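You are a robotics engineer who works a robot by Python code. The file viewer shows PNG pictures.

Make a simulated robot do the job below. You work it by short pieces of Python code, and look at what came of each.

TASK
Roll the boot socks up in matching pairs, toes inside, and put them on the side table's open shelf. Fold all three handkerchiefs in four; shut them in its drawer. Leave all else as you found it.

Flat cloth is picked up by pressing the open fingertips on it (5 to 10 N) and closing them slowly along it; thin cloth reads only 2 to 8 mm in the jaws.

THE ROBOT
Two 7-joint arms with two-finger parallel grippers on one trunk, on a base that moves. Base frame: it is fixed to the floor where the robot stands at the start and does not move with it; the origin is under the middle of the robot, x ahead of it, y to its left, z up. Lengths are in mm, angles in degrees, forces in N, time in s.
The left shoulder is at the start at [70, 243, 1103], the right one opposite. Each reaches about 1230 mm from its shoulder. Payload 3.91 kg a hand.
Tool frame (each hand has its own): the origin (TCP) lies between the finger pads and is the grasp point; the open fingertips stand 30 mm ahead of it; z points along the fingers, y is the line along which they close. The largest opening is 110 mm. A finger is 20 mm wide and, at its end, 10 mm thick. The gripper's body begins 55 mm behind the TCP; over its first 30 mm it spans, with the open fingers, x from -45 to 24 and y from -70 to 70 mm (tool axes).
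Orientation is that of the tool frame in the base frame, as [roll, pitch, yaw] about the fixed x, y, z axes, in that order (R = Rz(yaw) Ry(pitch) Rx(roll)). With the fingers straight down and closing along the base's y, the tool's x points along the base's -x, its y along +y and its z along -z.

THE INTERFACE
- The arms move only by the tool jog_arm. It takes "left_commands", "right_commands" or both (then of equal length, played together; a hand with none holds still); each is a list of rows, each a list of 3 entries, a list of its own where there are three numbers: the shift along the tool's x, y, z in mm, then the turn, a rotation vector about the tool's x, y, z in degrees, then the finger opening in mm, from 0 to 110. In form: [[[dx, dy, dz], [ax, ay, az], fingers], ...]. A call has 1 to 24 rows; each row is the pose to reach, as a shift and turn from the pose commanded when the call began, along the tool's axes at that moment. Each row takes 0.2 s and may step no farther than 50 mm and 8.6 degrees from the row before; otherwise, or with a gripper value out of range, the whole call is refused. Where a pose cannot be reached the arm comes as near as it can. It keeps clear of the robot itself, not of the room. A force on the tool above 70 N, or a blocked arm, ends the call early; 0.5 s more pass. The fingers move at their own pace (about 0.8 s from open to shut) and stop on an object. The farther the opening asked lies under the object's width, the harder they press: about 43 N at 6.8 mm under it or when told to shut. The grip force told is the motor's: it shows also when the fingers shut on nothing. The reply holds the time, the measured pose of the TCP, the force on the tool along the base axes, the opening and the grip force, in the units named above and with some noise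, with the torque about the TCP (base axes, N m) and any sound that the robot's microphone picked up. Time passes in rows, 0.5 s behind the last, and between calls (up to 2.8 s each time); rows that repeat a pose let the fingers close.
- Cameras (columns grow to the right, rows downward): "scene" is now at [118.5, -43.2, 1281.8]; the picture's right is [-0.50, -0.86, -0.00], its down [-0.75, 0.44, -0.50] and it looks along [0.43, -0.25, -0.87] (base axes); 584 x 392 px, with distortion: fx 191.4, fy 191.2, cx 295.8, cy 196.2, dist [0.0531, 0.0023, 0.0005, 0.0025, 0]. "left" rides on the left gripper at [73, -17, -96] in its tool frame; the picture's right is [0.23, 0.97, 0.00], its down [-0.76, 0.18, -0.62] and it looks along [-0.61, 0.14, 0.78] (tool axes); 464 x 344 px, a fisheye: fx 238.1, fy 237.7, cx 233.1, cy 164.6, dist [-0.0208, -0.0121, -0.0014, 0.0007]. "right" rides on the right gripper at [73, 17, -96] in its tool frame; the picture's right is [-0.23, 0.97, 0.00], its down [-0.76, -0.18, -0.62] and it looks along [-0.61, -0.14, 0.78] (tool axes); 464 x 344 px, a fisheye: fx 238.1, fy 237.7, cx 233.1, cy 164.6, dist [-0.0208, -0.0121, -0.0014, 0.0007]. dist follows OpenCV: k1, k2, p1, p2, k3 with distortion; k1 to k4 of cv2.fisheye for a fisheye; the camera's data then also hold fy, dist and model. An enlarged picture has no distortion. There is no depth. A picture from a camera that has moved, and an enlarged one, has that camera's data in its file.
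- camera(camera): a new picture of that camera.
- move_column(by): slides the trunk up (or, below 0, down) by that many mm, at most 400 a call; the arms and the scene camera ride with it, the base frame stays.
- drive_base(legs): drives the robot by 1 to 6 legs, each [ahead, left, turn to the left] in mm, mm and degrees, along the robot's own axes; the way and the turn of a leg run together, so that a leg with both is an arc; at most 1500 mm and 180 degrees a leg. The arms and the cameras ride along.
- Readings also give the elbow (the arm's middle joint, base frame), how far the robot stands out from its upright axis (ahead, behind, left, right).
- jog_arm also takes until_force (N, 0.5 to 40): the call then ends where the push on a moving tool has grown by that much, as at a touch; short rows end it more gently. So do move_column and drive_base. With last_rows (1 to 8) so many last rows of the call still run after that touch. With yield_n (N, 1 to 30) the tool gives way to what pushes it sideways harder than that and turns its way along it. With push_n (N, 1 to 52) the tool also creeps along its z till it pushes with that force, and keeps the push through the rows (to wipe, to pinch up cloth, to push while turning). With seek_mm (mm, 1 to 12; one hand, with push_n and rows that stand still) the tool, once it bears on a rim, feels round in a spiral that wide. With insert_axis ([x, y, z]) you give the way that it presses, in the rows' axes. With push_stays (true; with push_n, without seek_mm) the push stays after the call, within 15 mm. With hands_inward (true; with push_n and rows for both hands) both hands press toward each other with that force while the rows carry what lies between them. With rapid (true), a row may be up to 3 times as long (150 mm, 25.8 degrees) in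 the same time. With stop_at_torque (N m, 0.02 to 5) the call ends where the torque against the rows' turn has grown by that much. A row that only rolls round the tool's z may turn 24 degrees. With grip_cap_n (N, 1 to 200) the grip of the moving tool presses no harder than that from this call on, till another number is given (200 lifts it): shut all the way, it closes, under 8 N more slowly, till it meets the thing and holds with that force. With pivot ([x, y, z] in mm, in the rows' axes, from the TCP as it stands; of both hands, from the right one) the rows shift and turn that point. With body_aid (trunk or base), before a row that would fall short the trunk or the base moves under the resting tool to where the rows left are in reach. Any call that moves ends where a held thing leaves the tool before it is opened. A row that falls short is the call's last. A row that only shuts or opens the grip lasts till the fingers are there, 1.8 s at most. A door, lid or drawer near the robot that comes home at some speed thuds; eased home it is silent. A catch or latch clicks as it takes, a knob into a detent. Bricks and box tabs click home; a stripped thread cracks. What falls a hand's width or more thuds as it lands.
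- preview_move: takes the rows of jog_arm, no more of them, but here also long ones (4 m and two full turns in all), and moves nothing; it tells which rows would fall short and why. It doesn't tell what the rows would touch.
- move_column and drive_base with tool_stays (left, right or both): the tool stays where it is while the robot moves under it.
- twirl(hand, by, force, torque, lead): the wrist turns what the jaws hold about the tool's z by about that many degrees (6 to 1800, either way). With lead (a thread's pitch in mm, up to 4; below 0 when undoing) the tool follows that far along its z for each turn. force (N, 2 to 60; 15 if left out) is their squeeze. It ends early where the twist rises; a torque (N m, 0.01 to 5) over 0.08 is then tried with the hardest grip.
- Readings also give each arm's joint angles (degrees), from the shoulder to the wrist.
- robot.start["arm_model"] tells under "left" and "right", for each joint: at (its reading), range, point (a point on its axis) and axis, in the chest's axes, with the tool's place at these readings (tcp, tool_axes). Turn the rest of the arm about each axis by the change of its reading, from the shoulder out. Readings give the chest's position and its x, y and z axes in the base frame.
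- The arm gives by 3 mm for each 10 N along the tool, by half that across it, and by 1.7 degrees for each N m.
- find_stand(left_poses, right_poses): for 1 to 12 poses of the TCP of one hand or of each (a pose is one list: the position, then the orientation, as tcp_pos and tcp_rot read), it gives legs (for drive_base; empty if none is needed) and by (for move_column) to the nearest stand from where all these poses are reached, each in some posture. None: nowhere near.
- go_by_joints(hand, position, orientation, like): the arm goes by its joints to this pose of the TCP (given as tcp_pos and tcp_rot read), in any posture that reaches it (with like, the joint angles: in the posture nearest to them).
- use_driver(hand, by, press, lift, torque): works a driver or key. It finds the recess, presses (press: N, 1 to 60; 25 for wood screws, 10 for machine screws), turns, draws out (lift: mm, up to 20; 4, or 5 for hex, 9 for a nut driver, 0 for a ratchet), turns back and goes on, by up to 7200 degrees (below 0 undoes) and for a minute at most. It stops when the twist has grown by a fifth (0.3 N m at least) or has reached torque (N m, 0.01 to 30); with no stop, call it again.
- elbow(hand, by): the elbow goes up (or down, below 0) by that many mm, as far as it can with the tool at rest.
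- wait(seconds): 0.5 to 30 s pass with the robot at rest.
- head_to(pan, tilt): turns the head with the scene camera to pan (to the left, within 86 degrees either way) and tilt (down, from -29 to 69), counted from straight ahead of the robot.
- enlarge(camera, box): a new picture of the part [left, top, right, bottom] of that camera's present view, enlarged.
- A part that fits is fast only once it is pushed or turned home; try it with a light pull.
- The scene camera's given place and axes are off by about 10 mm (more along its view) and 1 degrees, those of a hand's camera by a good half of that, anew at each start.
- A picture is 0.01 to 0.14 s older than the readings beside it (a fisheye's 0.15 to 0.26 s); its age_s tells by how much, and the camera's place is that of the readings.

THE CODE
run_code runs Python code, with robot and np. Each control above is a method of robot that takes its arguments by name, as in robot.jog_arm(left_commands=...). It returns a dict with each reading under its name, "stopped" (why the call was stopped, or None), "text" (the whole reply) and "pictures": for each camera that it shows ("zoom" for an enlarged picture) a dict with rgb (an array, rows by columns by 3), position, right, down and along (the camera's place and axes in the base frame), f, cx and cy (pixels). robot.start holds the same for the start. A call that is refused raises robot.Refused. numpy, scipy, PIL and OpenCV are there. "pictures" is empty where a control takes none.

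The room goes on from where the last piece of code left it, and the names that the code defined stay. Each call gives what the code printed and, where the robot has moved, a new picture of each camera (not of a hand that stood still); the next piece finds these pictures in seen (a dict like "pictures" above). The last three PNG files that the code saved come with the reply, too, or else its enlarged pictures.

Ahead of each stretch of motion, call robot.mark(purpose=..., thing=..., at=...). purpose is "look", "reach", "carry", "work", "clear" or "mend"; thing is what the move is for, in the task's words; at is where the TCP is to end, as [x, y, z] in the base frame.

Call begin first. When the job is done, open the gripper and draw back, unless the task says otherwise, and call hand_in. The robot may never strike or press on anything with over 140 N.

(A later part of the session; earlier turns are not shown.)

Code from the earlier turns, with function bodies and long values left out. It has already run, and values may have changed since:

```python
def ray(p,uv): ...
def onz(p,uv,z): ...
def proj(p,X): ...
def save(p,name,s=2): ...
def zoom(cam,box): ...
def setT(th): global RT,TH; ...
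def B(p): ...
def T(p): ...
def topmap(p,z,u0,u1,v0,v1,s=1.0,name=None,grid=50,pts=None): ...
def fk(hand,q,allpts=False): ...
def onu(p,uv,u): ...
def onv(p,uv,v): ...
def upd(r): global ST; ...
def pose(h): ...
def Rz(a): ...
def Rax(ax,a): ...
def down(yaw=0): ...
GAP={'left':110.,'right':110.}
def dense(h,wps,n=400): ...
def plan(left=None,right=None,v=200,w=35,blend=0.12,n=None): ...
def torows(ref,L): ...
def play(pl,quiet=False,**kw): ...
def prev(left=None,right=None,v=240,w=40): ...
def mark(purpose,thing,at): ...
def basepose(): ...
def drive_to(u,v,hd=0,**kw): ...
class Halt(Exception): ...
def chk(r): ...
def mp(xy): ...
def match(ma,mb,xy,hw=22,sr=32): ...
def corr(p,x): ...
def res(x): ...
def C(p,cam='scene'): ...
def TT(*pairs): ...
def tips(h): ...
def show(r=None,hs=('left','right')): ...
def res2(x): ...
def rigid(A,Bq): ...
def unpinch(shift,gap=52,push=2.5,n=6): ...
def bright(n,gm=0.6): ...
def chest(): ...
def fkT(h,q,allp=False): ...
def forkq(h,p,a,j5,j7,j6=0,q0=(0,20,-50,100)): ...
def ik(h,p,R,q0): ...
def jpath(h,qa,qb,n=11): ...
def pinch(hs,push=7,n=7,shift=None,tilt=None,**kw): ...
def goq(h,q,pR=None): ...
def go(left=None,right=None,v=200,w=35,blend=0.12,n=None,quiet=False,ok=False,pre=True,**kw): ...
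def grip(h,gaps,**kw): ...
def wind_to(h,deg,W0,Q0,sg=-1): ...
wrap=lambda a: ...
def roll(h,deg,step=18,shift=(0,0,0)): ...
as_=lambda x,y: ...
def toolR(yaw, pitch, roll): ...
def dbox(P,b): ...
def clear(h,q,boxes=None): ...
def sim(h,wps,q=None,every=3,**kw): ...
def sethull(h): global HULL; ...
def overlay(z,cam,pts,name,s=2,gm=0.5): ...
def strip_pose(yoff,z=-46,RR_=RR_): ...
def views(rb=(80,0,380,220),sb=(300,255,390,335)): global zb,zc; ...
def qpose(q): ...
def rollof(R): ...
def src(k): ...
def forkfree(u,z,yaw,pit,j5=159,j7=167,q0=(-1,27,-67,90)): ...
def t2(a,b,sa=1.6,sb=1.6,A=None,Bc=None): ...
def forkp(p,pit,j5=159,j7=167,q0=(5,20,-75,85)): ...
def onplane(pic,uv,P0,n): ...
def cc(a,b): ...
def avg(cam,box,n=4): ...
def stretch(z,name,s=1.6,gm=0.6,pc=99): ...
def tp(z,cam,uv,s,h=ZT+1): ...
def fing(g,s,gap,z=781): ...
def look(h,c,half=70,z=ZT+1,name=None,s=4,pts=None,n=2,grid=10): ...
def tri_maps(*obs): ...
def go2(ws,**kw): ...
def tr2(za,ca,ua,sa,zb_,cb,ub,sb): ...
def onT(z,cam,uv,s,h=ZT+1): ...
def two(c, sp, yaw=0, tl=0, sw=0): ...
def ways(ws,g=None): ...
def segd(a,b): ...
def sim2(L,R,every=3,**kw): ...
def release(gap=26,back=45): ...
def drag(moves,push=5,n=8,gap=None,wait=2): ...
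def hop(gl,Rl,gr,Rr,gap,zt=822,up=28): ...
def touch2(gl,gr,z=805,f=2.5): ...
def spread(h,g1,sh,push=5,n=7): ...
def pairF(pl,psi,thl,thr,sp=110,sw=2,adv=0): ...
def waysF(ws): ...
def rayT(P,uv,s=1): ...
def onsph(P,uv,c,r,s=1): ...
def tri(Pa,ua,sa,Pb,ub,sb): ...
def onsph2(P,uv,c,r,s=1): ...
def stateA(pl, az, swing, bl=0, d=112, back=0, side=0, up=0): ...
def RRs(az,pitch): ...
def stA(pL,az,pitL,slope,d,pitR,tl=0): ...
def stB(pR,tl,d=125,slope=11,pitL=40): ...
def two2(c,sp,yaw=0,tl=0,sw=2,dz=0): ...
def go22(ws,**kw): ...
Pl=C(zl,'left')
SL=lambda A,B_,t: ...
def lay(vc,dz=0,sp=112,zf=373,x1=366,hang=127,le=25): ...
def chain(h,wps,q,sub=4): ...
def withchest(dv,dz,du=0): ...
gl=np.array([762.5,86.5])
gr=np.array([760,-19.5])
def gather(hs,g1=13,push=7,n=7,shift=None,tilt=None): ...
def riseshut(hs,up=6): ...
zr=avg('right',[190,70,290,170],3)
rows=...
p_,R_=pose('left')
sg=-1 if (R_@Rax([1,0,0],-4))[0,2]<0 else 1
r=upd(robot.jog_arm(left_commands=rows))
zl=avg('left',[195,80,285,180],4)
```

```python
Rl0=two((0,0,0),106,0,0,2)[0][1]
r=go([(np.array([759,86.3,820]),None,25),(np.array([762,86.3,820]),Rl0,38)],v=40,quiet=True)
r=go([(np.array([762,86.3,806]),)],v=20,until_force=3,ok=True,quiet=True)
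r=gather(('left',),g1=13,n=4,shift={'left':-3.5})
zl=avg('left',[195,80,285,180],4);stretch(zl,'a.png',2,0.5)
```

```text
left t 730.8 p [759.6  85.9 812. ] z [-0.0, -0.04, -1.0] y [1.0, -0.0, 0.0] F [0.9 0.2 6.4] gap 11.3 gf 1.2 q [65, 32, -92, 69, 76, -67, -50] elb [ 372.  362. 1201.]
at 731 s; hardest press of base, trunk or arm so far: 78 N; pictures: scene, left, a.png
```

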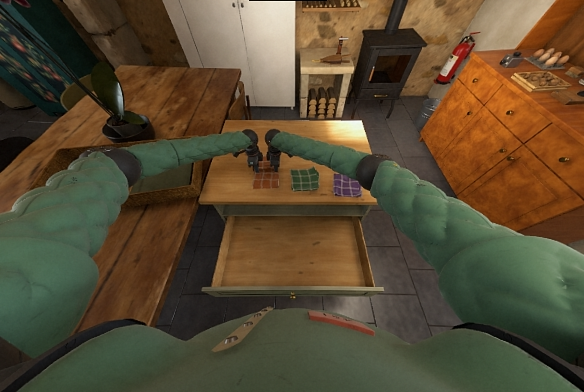

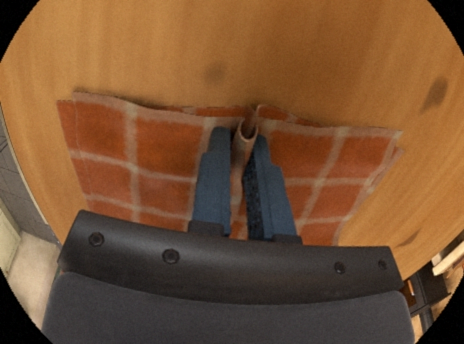

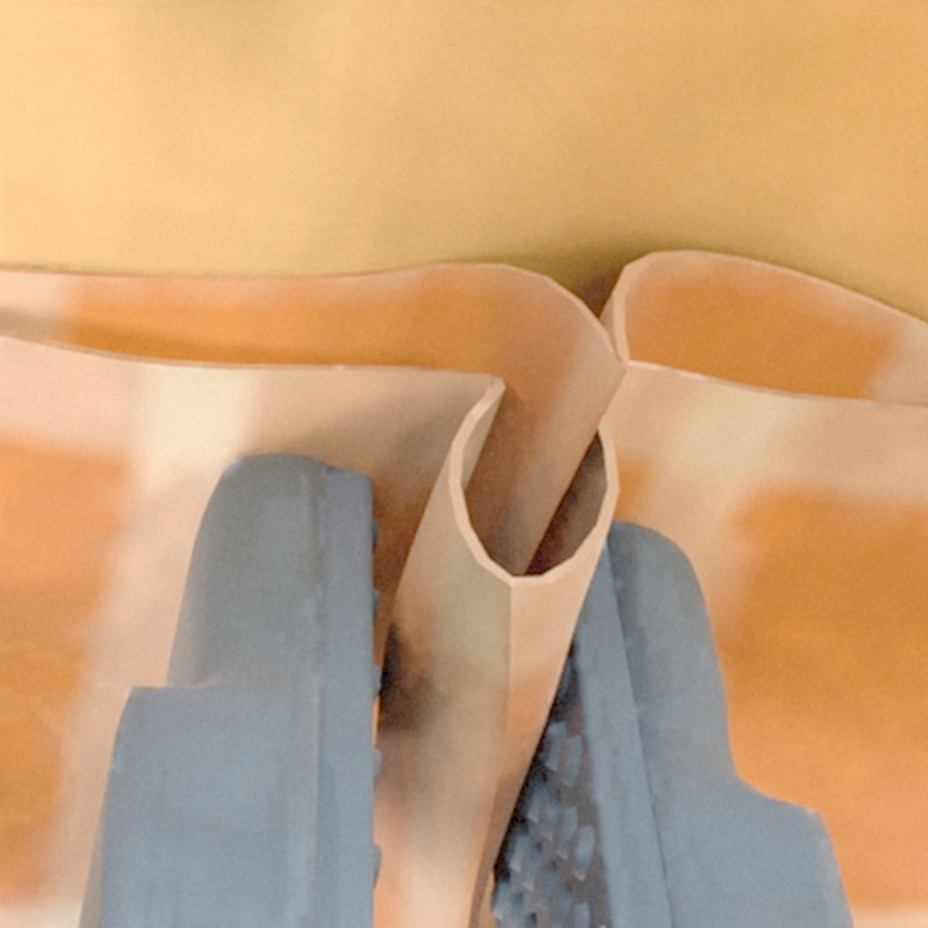

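```python
r=riseshut(('left',),3.0)
zl=avg('left',[195,80,285,180],4);stretch(zl,'a.png',2,0.5)
```

```text
left t 736.7 p [758.5  86.3 812.4] z [-0.0, -0.04, -1.0] y [1.0, -0.0, -0.0] F [0.  0.2 0.3] gap 2.9 gf 10.7 q [65, 32, -91, 70, 76, -67, -50] elb [ 372.  363. 1201.]
at 737 s; hardest press of base, trunk or arm so far: 78 N; pictures: scene, left, a.png
```

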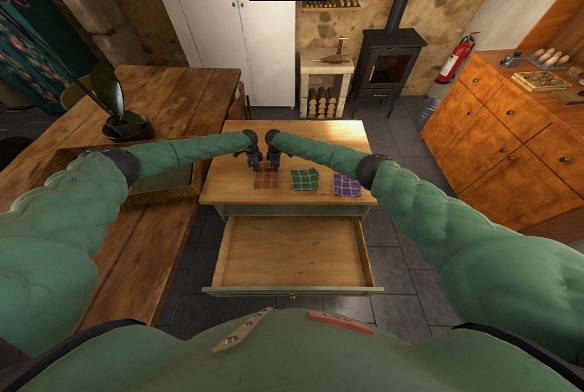

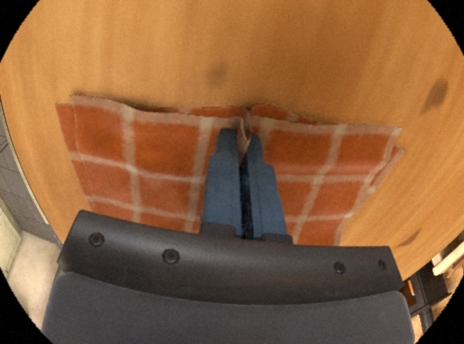

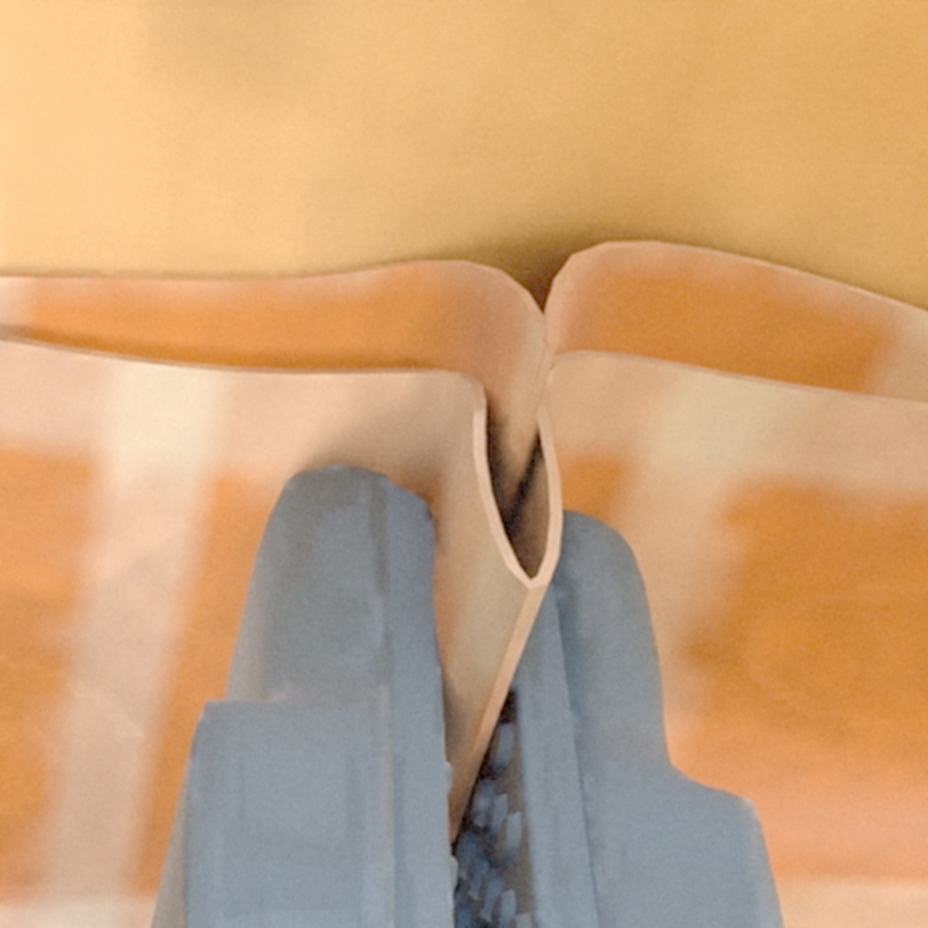

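```python
mark('work','orange handkerchief',[760,86,965])
pl_,Rl=pose('left');pr_,Rr=pose('right');print(pl_,pr_)
r=go([(pl_+[0,0.5,32],)],[(pr_+[0,-0.5,32],)],v=70)
zl=avg('left',[170,70,310,190],3);stretch(zl,'a.png',2,0.5);zr=avg('right',[170,70,310,190],3);stretch(zr,'b.png',1.5)
```

```text
[758.5  86.3 812.4] [759.6 -19.8 816.4]
left t 738.0 p [758.7  87.4 843.7] z [-0.0, -0.04, -1.0] y [1.0, -0.0, -0.0] F [-0.5 -0.  -0.5] gap 2.9 gf 11.3 q [66, 34, -90, 73, 76, -70, -49] elb [ 370.  376. 1214.]
right t 738.0 p [759.6 -20.4 848.5] z [-0.0, 0.04, -1.0] y [-1.0, -0.0, -0.0] F [-0.2 -0.6  0.9] gap 2.4 gf 43.2 q [62, 6, -82, 58, 65, -77, -38] elb [ 426. -398. 1158.]
at 738 s; hardest press of base, trunk or arm so far: 78 N; pictures: scene, right, left, a.png, b.png
```

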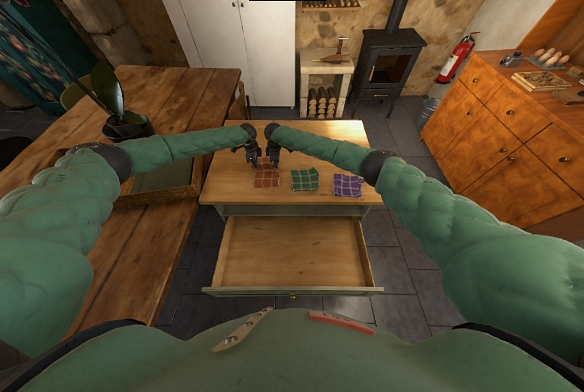

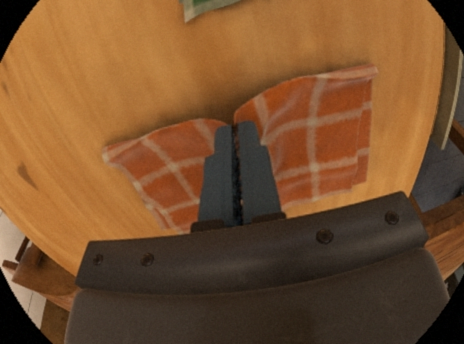

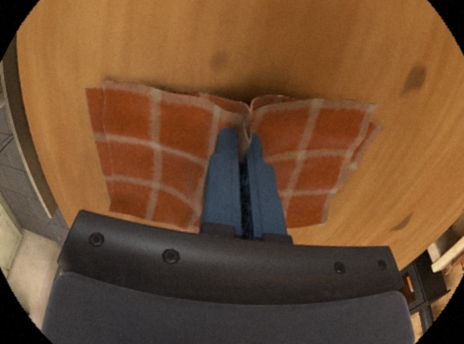

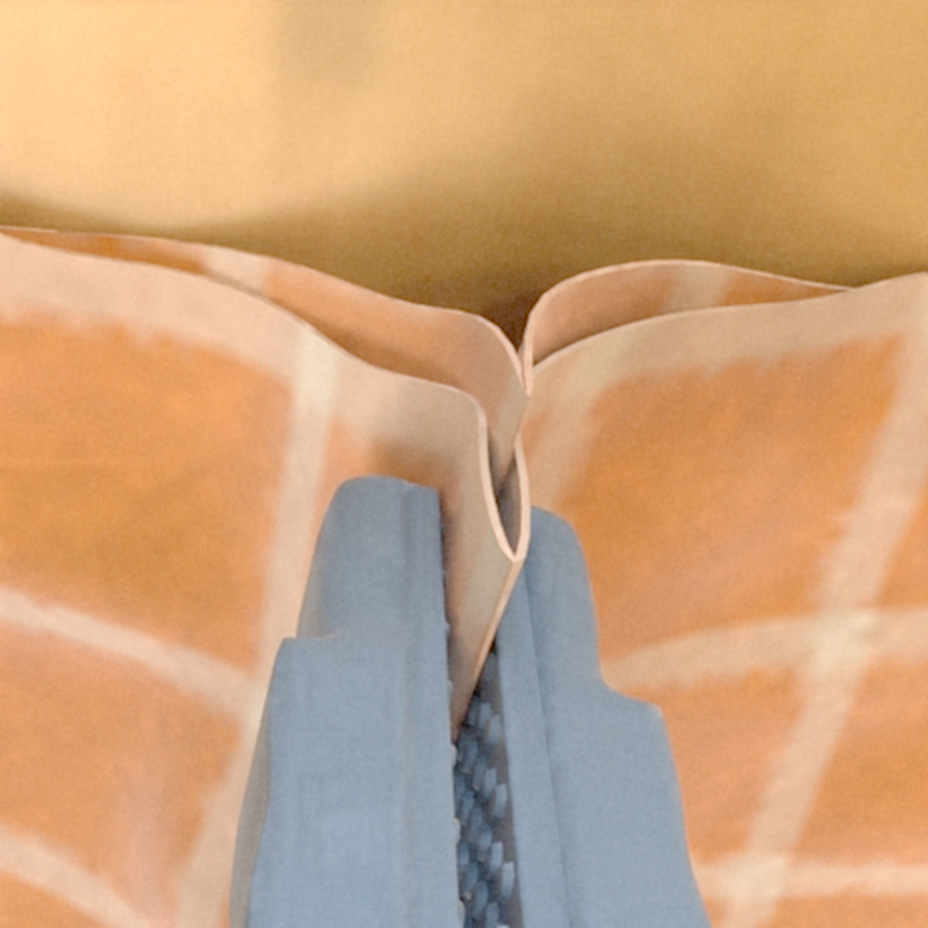

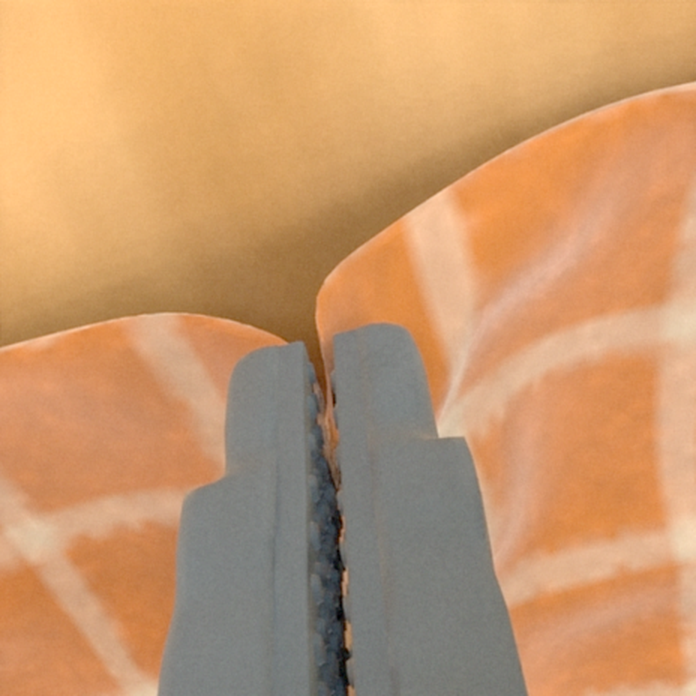

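```python
sp=107.5;vc=33
r=go22([((757,vc,915),sp,0,0,2,-5),((745,vc,970),sp,0,0,2,-5)],v=110,w=30)
zs=avg('scene',[235,130,305,200],3);stretch(zs,'c.png',1.7,0.7)
zl=avg('left',[170,20,310,160],2);stretch(zl,'a.png',1.5);zr=avg('right',[170,20,310,160],2);stretch(zr,'b.png',1.5)
vo=0
X=[two2(*w) for w in [((580,22,968),sp,0,-3,2,-5),((462,5,925),sp,0,-6,2,-5)]+lay(vo,-5,sp,hang=127)]
sim2([x[0] for x in X],[x[1] for x in X],every=3,v=170,w=30)
```

```text
left t 740.8 p [745.4  86.4 967.9] z [-0.0, -0.04, -1.0] y [1.0, -0.0, -0.0] F [-0.   0.1 -0.5] gap 2.9 gf 11.0 q [72, 39, -88, 84, 78, -77, -45] elb [ 364.  416. 1270.]
right t 740.8 p [744.2 -21.2 972.7] z [-0.0, 0.04, -1.0] y [-1.0, -0.0, -0.0] F [-0.  -0.8  0.7] gap 2.4 gf 42.9 q [68, 10, -80, 71, 68, -86, -31] elb [ 443. -440. 1204.]
0 [737, 86, 968] [72, 39, -89, 85, 78, -77, -44] (242, 'hand', 'top') e0 | [736, -22, 973] [67, 11, -80, 72, 68, -86, -31] (246, 'hand', 'top') e0 arms 8
3 [644, 80, 966] [71, 45, -90, 100, 73, -76, -34] (238, 'hand', 'top') e0 | [643, -28, 971] [65, 17, -81, 88, 64, -87, -20] (243, 'hand', 'top') e0 arms 8
6 [545, 71, 953] [68, 50, -92, 113, 66, -75, -24] (227, 'hand', 'top') e0 | [545, -37, 958] [61, 21, -84, 102, 59, -88, -10] (232, 'hand', 'top') e0 arms 8
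9 [467, 59, 906] [62, 52, -95, 121, 55, -73, -16] (188, 'hand', 'top') e0 | [466, -49, 911] [57, 23, -88, 110, 51, -87, -3] (193, 'hand', 'top') e0 arms 8
12 [458, 54, 808] [56, 49, -98, 115, 44, -67, -13] (99, 'hand', 'top') e0 | [457, -53, 813] [52, 23, -92, 105, 41, -80, -3] (104, 'hand', 'top') e0 arms 8
15 [474, 54, 708] [50, 45, -99, 104, 34, -59, -11] (23, 'hand', 'top') e0 | [473, -54, 713] [48, 21, -96, 95, 32, -71, -3] (24, 'hand', 'top') e0 arms 8
18 [498, 54, 609] [46, 39, -100, 91, 28, -50, -10] (28, 'hand', 'top') e0 | [497, -54, 614] [44, 16, -98, 81, 27, -62, -4] (26, 'hand', 'top') e0 arms 8
21 [494, 54, 517] [41, 34, -100, 78, 23, -43, -9] (59, 'hand', 'case') e0 | [493, -54, 522] [40, 12, -99, 68, 23, -53, -4] (64, 'hand', 'case') e0 arms 8
24 [421, 54, 449] [32, 32, -97, 75, 6, -40, 1] (65, 'fore', 'dining') e0 | [419, -54, 453] [33, 10, -101, 64, 9, -50, 5] (101, 'hand', 'drawer0') e0 arms 8
27 [367, 54, 408] [26, 31, -95, 71, -4, -39, 8] (27, 'wrist', 'drawer0') e0 | [365, -54, 412] [29, 8, -102, 60, 1, -49, 12] (27, 'wrist', 'drawer0') e0 arms 8
at 741 s; hardest press of base, trunk or arm so far: 78 N; pictures: scene, right, left, c.png, a.png, b.png
```

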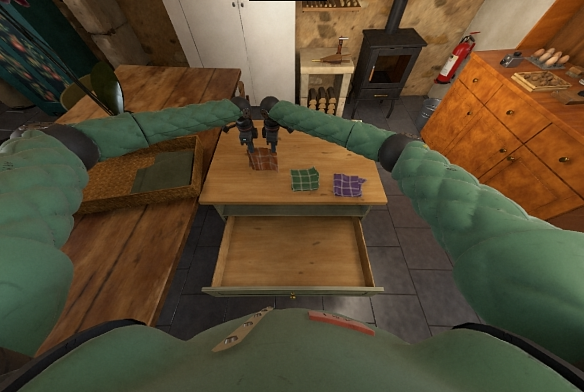

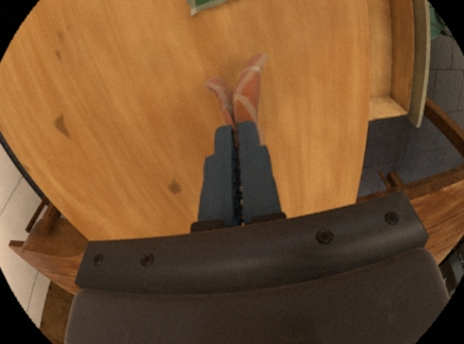

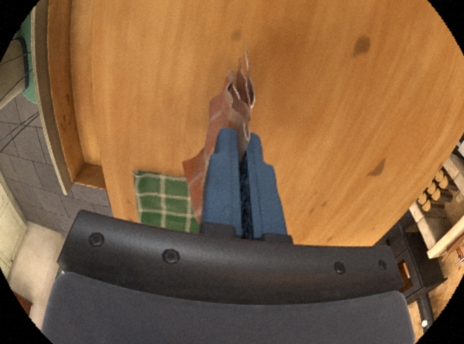

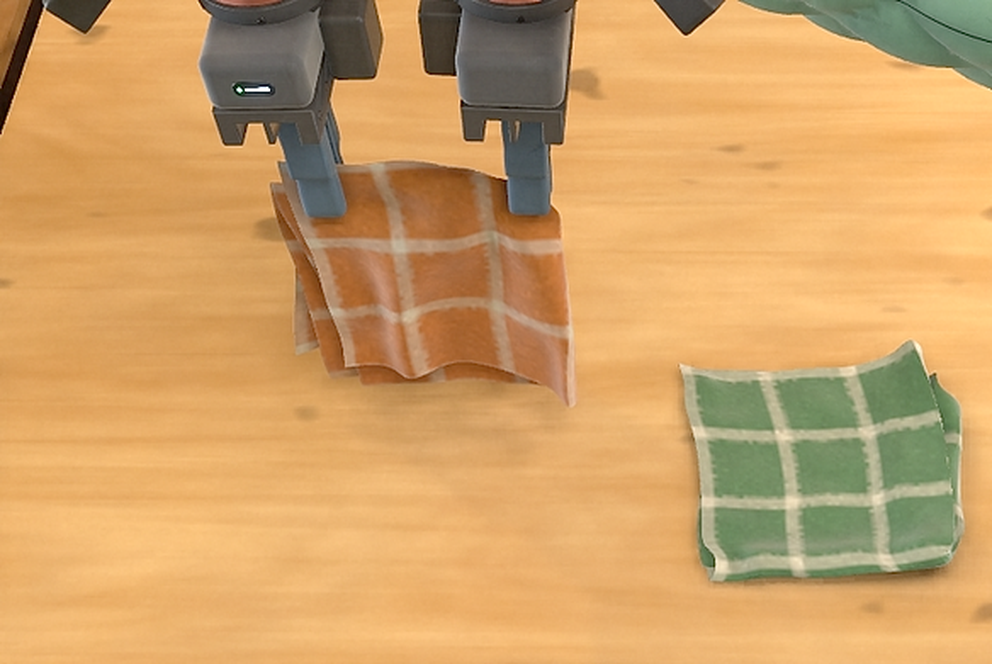

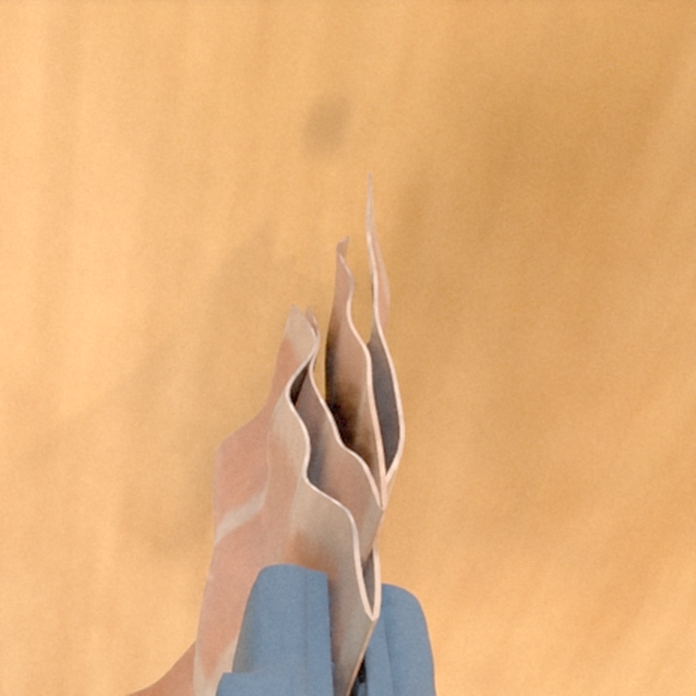

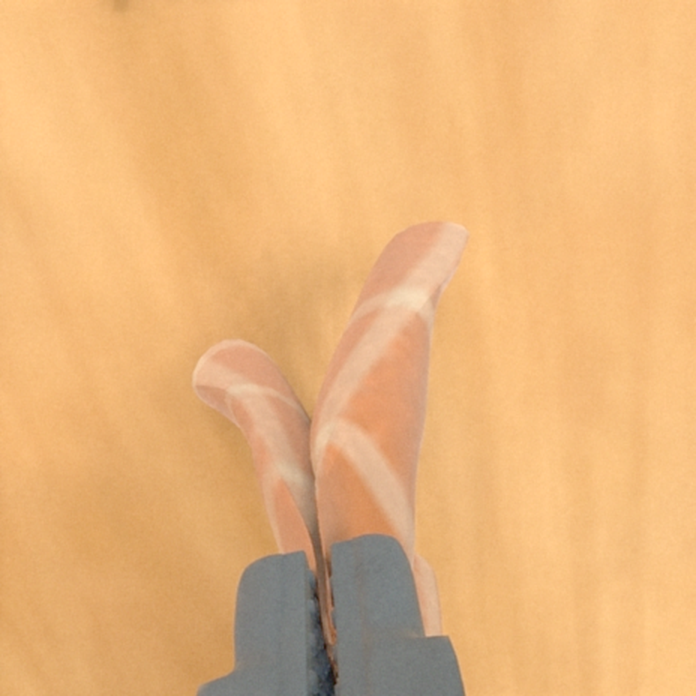

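```python
LW=lay(vo,-5,sp,hang=134)
mark('carry','orange handkerchief',[366,54,410])
r=go22([((580,22,968),sp,0,-3,2,-5),((462,5,925),sp,0,-6,2,-5)]+LW[:3],v=180,w=30)
zl=avg('left',[60,0,400,200],2);stretch(zl,'a.png',1.9,0.7);zr=avg('right',[60,0,400,200],2);stretch(zr,'b.png',1.9,0.7)
zs=avg('scene',[215,195,375,300],3);stretch(zs,'c.png',1.7,0.7)
```

```text
left t 746.5 p [515.4  54.5 556.1] z [0.31, -0.03, -0.95] y [0.95, -0.0, 0.31] F [-0.4  0.1 -0.5] gap 2.9 gf 11.2 q [44, 35, -101, 82, 28, -45, -11] elb [ 259.  388. 1068.]
right t 746.5 p [514.7 -52.7 561.3] z [0.31, 0.03, -0.95] y [-0.95, 0.0, -0.31] F [-0.1 -0.7  1.1] gap 2.4 gf 43.2 q [43, 13, -99, 71, 27, -56, -6] elb [ 304. -462. 1008.]
at 747 s; hardest press of base, trunk or arm so far: 78 N; pictures: scene, right, left, a.png, b.png, c.png
```

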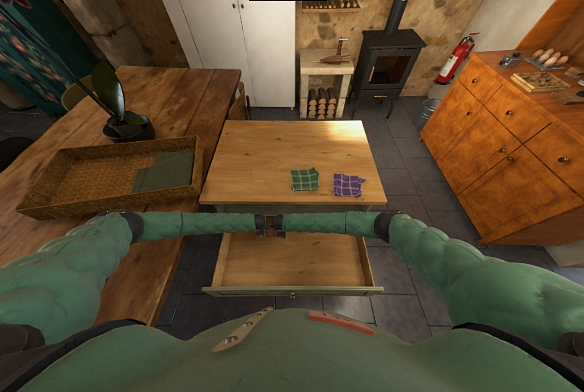

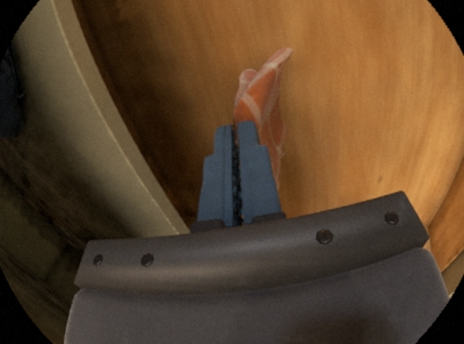

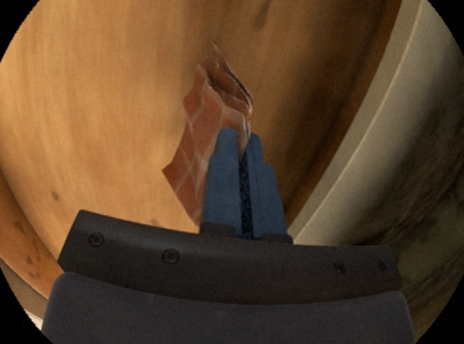

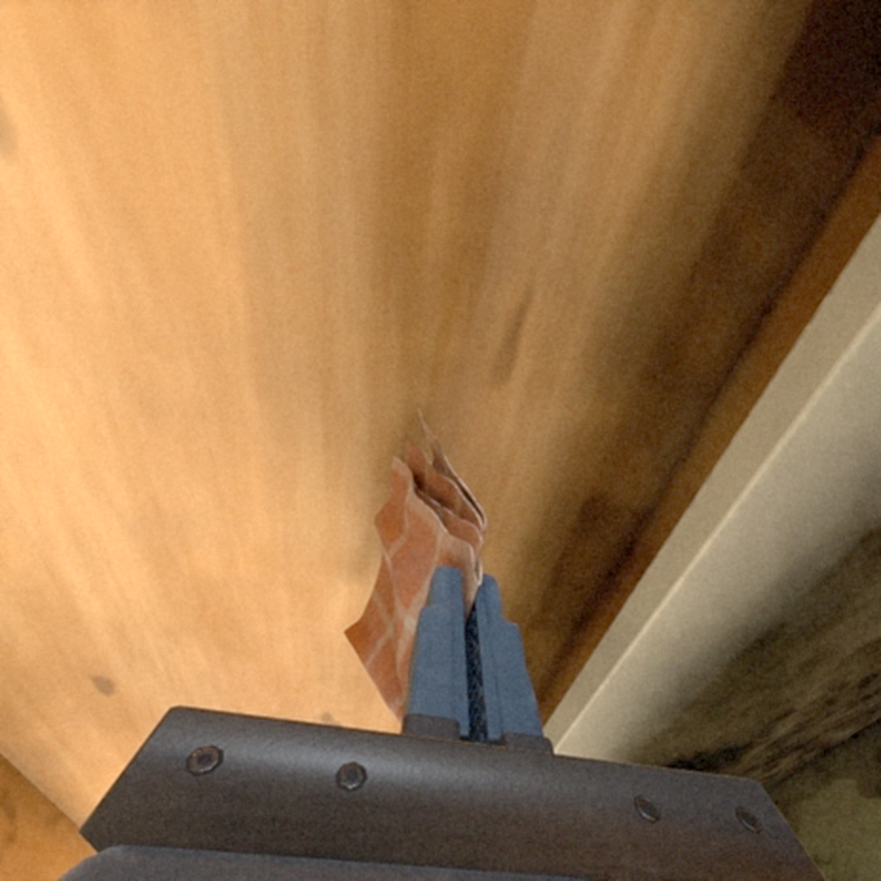

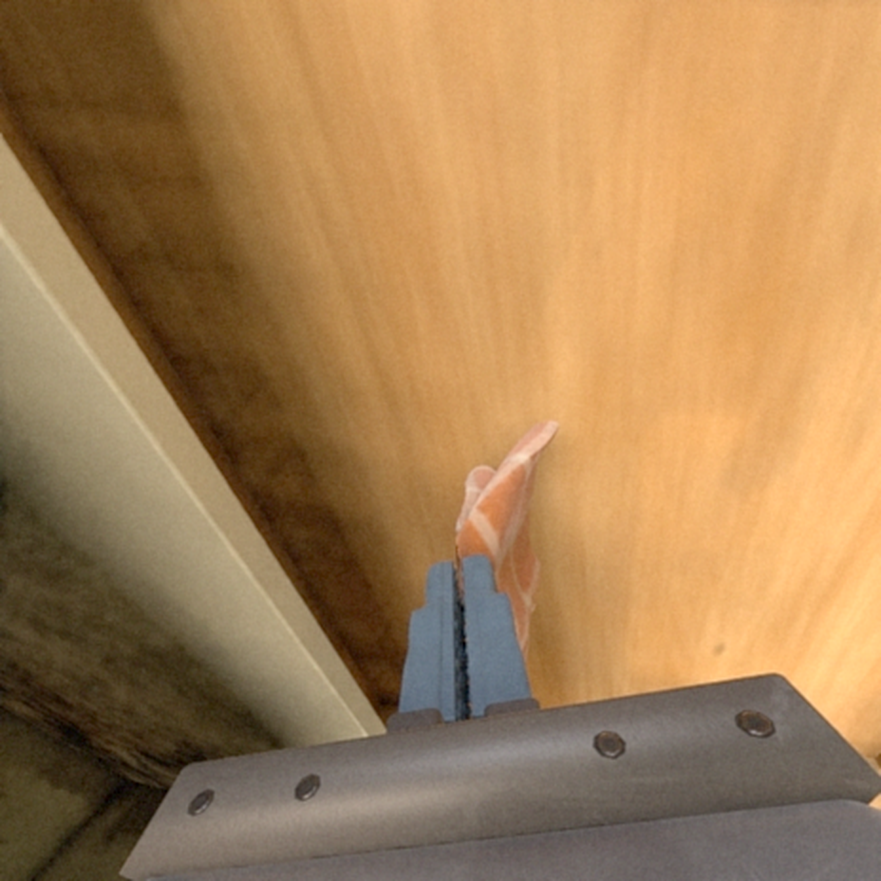

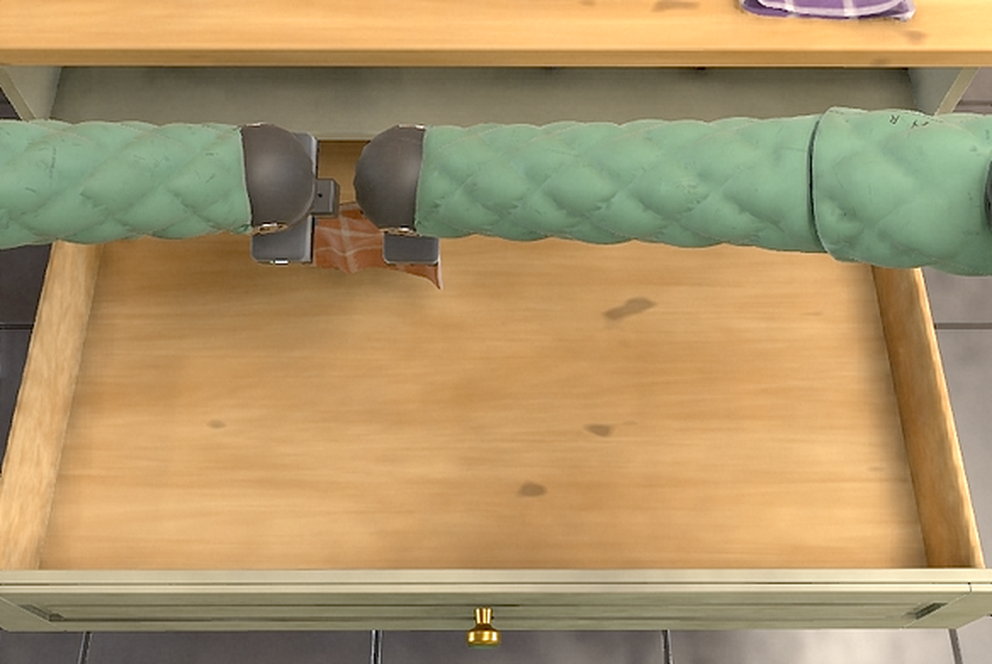

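```python
Pl2=C(zl,'left');Pr2=C(zr,'right');Ps2=C(zs,'scene')
print(tri(Ps2,(532,489),1.7,Pl2,(104,686),1.9)[:2],tri(Ps2,(216,424),1.7,Pr2,(719,649),1.9)[:2],tri(Ps2,(216,424),1.7,Pl2,(3,135),1.9)[:2],tri(Pr2,(719,649),1.9,Pl2,(3,135),1.9)[:2])
print(tri(Pl,(447,494),2,Pl2,(104,686),1.9)[:2],tri(Pl,(746,203),2,Pl2,(516,335),1.9)[:2],tri(Pl,(503,42),2,Pr2,(719,649),1.9)[:2])
print('near lobe tip',tri(Ps2,(440,289),1.7,Pr2,(556,424),1.9)[:2],tri(Pl2,(346,632),1.9,Pr2,(556,424),1.9)[:2])
```

```text
(array([ 308., -168.,  373.]), np.float64(0.5)) (array([370., 152., 366.]), np.float64(4.0)) (array([368., 147., 370.]), np.float64(5.1)) (array([373., 144., 376.]), np.float64(3.6))
(array([ 305., -169.,  370.]), np.float64(3.0)) (array([608., 131., 345.]), np.float64(1.0)) (array([370., 151., 366.]), np.float64(5.7))
near lobe tip (array([495., -71., 417.]), np.float64(2.9)) (array([496., -71., 421.]), np.float64(1.0))
at 747 s; hardest press of base, trunk or arm so far: 78 N; pictures: none, as the robot has not moved
```

```python
LW=lay(vo,-5,sp,zf=372,hang=132,x1=360)
r=go22([((511,vo,536),sp,0,-18,2,-5),((478,vo,508),sp,0,-19,2,-5)]+LW[5:],v=110,w=30)
zl=avg('left',[150,20,390,220],3);stretch(zl,'a.png',1.6,0.55);zr=avg('right',[90,20,330,220],3);stretch(zr,'b.png',1.6,0.55)
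```

```text
left t 750.8 p [361.5  53.2 406.2] z [0.42, -0.03, -0.91] y [0.91, 0.0, 0.42] F [-0.2  0.3  0.2] gap 2.9 gf 11.7 q [25, 31, -96, 71, -5, -39, 8] elb [143. 352. 965.]
right t 750.8 p [358.8 -54.  410.6] z [0.42, 0.03, -0.91] y [-0.91, 0.0, -0.42] F [ 0.1 -0.7  1.2] gap 2.4 gf 43.0 q [28, 8, -102, 60, 1, -49, 12] elb [ 193. -421.  924.]
at 751 s; hardest press of base, trunk or arm so far: 78 N; pictures: scene, right, left, a.png, b.png
```

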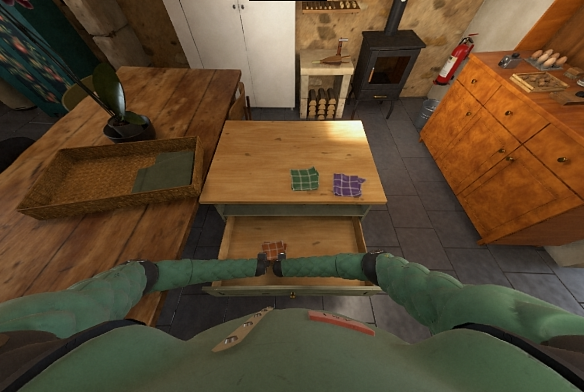

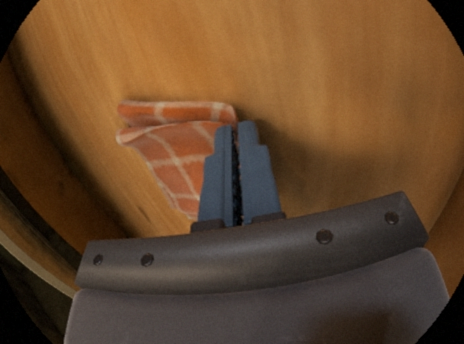

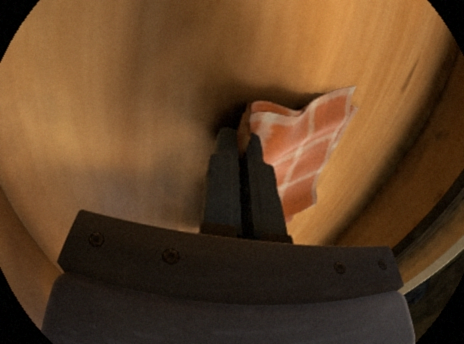

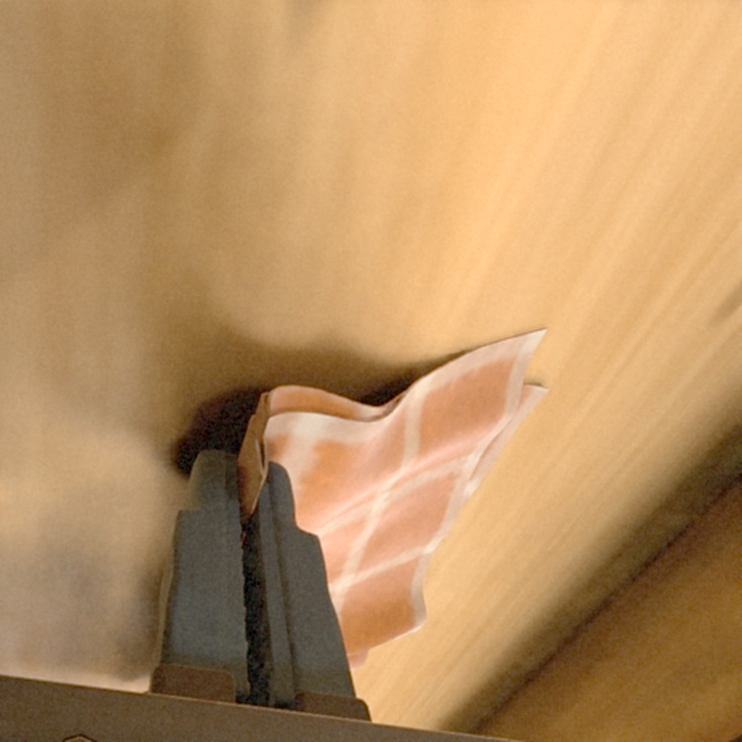

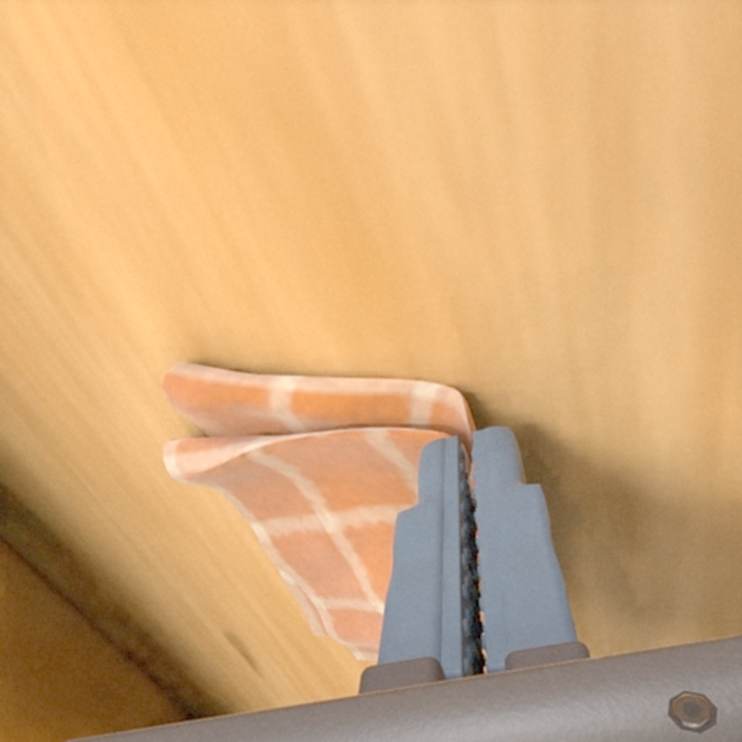

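```python
mark('clear','orange handkerchief',[342,54,462])
r=release(gap=26,back=56)
zl=avg('left',[150,20,390,220],3);stretch(zl,'a.png',1.6,0.55);zr=avg('right',[90,20,330,220],3);stretch(zr,'b.png',1.6,0.55)
zs=look('scene',(690,-300),220,name='c.png',s=2,grid=50)
```

```text
left t 752.7 p [342.4  54.9 459.4] z [0.42, -0.04, -0.91] y [0.91, 0.0, 0.42] F [ 0.2  0.8 -0.9] gap 26.0 gf 0.1 q [26, 36, -96, 82, -4, -44, 8] elb [141. 393. 990.]
right t 752.7 p [339.7 -56.1 464.3] z [0.43, 0.03, -0.9] y [-0.9, 0.0, -0.43] F [-0.1 -1.2  0.9] gap 26.5 gf 0.0 q [30, 13, -103, 72, 1, -57, 12] elb [ 203. -464.  936.]
at 753 s; hardest press of base, trunk or arm so far: 78 N; pictures: scene, right, left, a.png, b.png, c.png
```

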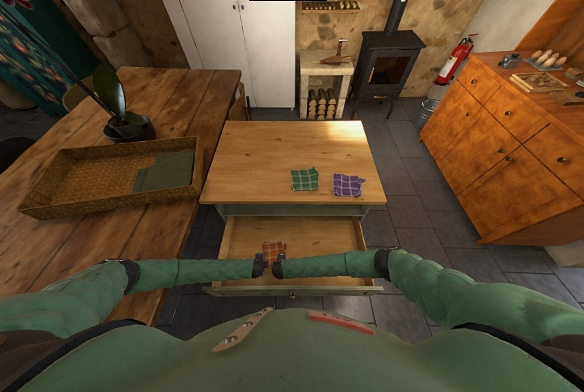

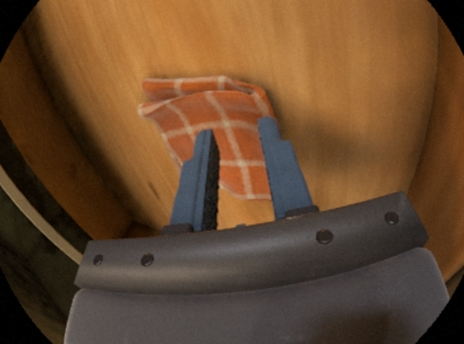

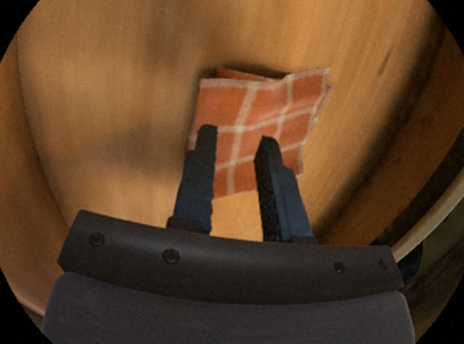

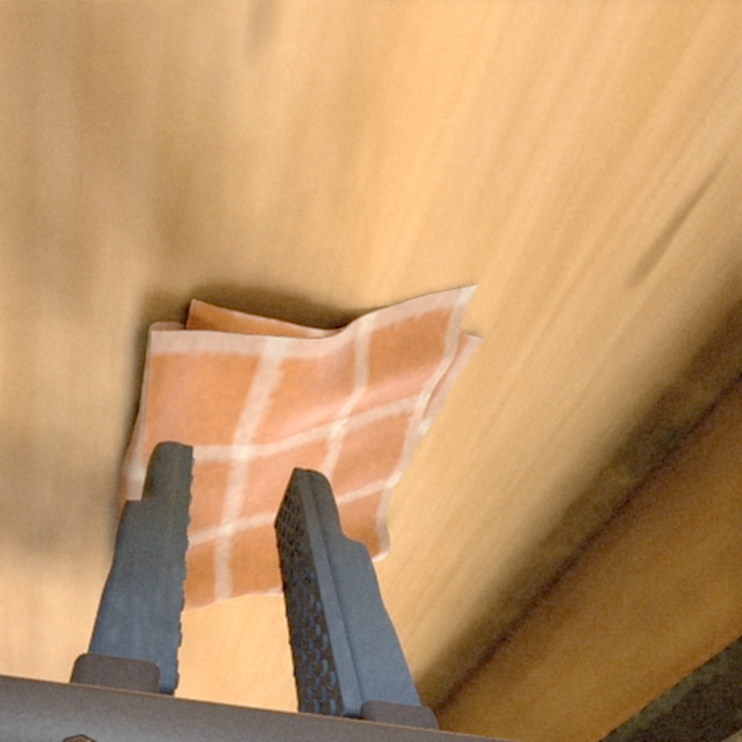

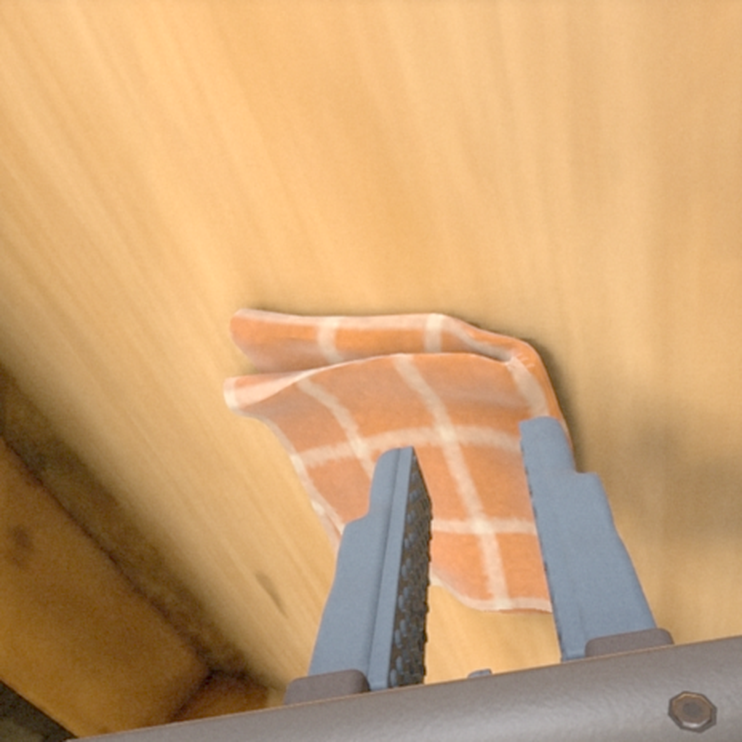

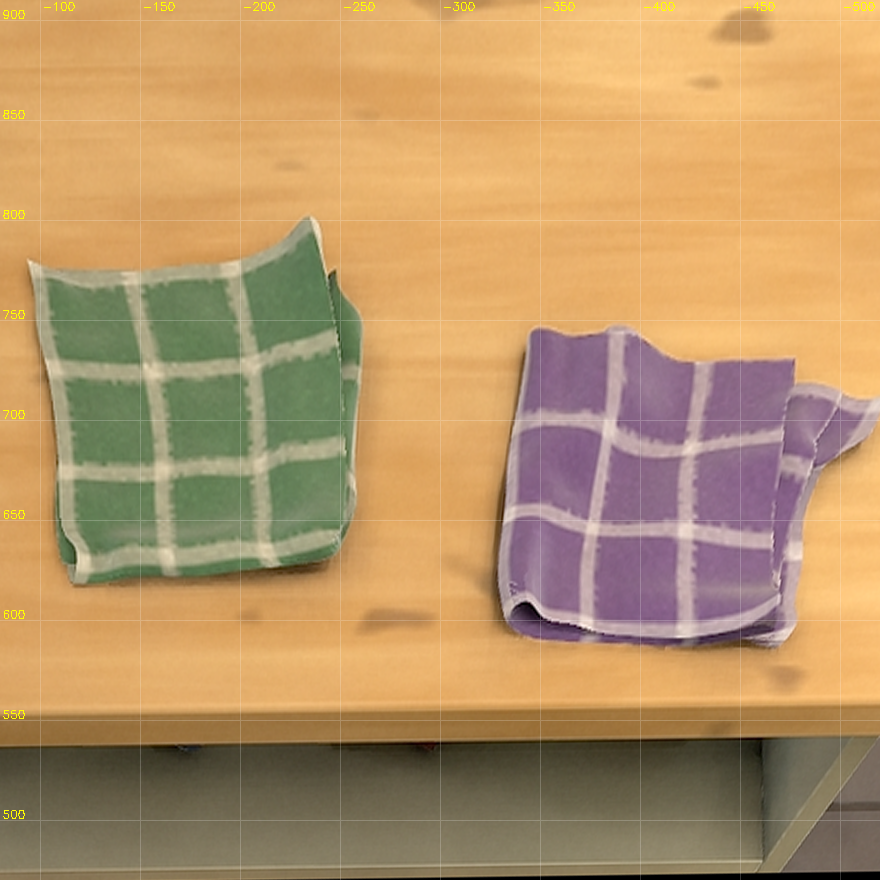

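```python
sp=107;c=np.array([631,-180.]);yw=3
X=[two2(*w) for w in [((350,-20,600),sp,0,-18,2,0),((410,-90,790),sp,1,-9,2,0),((510,-150,885),sp,2,-3,2,0),((600,-176,880),sp,yw,0,2,0),((c[0],c[1],848),sp,yw,0,2,0)]]
L=[x[0]+(g,) for x,g in zip(X,(30,40,50,50,50))];R=[x[1]+(g,) for x,g in zip(X,(30,40,50,50,50))]
sim2(L,R,every=4,v=220,w=30)
mark('reach','green handkerchief',np.r_[L[-1][0][:2],814])
r=go(L,R,v=220,w=30)
s=(Rz(yw)@[1,0,0])[:2]
zl=look('left',L[-1][0][:2],60,name='a.png',s=6,z=784,pts=fing(L[-1][0][:2],s,50,784))
zr=look('right',R[-1][0][:2],60,name='b.png',s=6,z=784,pts=fing(R[-1][0][:2],s,50,784))
zs=look('scene',(420,0),130,z=374,name='c.png',s=3,grid=50)
```

```text
0 [343, 53, 470] [27, 36, -97, 84, -2, -45, 6] (24, 'hand', 'drawer0') e0 | [340, -57, 474] [30, 13, -102, 74, 3, -57, 11] (21, 'hand', 'drawer0') e0 arms 11
4 [359, 23, 626] [37, 43, -97, 104, 17, -59, -3] (131, 'hand', 'drawer0') e0 | [359, -84, 626] [39, 23, -100, 96, 19, -69, 3] (131, 'hand', 'drawer0') e0 arms 7
8 [410, -34, 778] [47, 41, -93, 114, 37, -73, -8] (103, 'hand', 'top') e0 | [412, -141, 778] [49, 32, -94, 110, 38, -76, -5] (100, 'hand', 'top') e0 arms 7
12 [522, -98, 877] [56, 33, -86, 106, 56, -81, -14] (155, 'hand', 'top') e0 | [526, -205, 877] [58, 37, -88, 107, 58, -78, -20] (154, 'hand', 'top') e0 arms 7
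16 [628, -127, 848] [58, 24, -84, 87, 62, -79, -24] (122, 'hand', 'top') e0 | [634, -233, 848] [59, 33, -86, 90, 65, -75, -34] (122, 'hand', 'top') e0 arms 7
left t 757.2 p [ 628.3 -125.8  848. ] z [0.01, -0.04, -1.0] y [1.0, 0.06, 0.0] F [-0.3  0.2 -0.2] gap 51.0 gf 0.1 q [58, 26, -84, 89, 62, -79, -23] elb [ 369.  308. 1142.]
right t 757.2 p [ 634.7 -233.8  846.8] z [0.0, 0.04, -1.0] y [-1.0, -0.05, -0.01] F [ 0.1 -0.7  0.9] gap 50.4 gf 0.0 q [60, 33, -87, 91, 65, -75, -33] elb [ 353. -644. 1169.]
at 757 s; hardest press of base, trunk or arm so far: 78 N; pictures: scene, right, left, a.png, b.png, c.png
```

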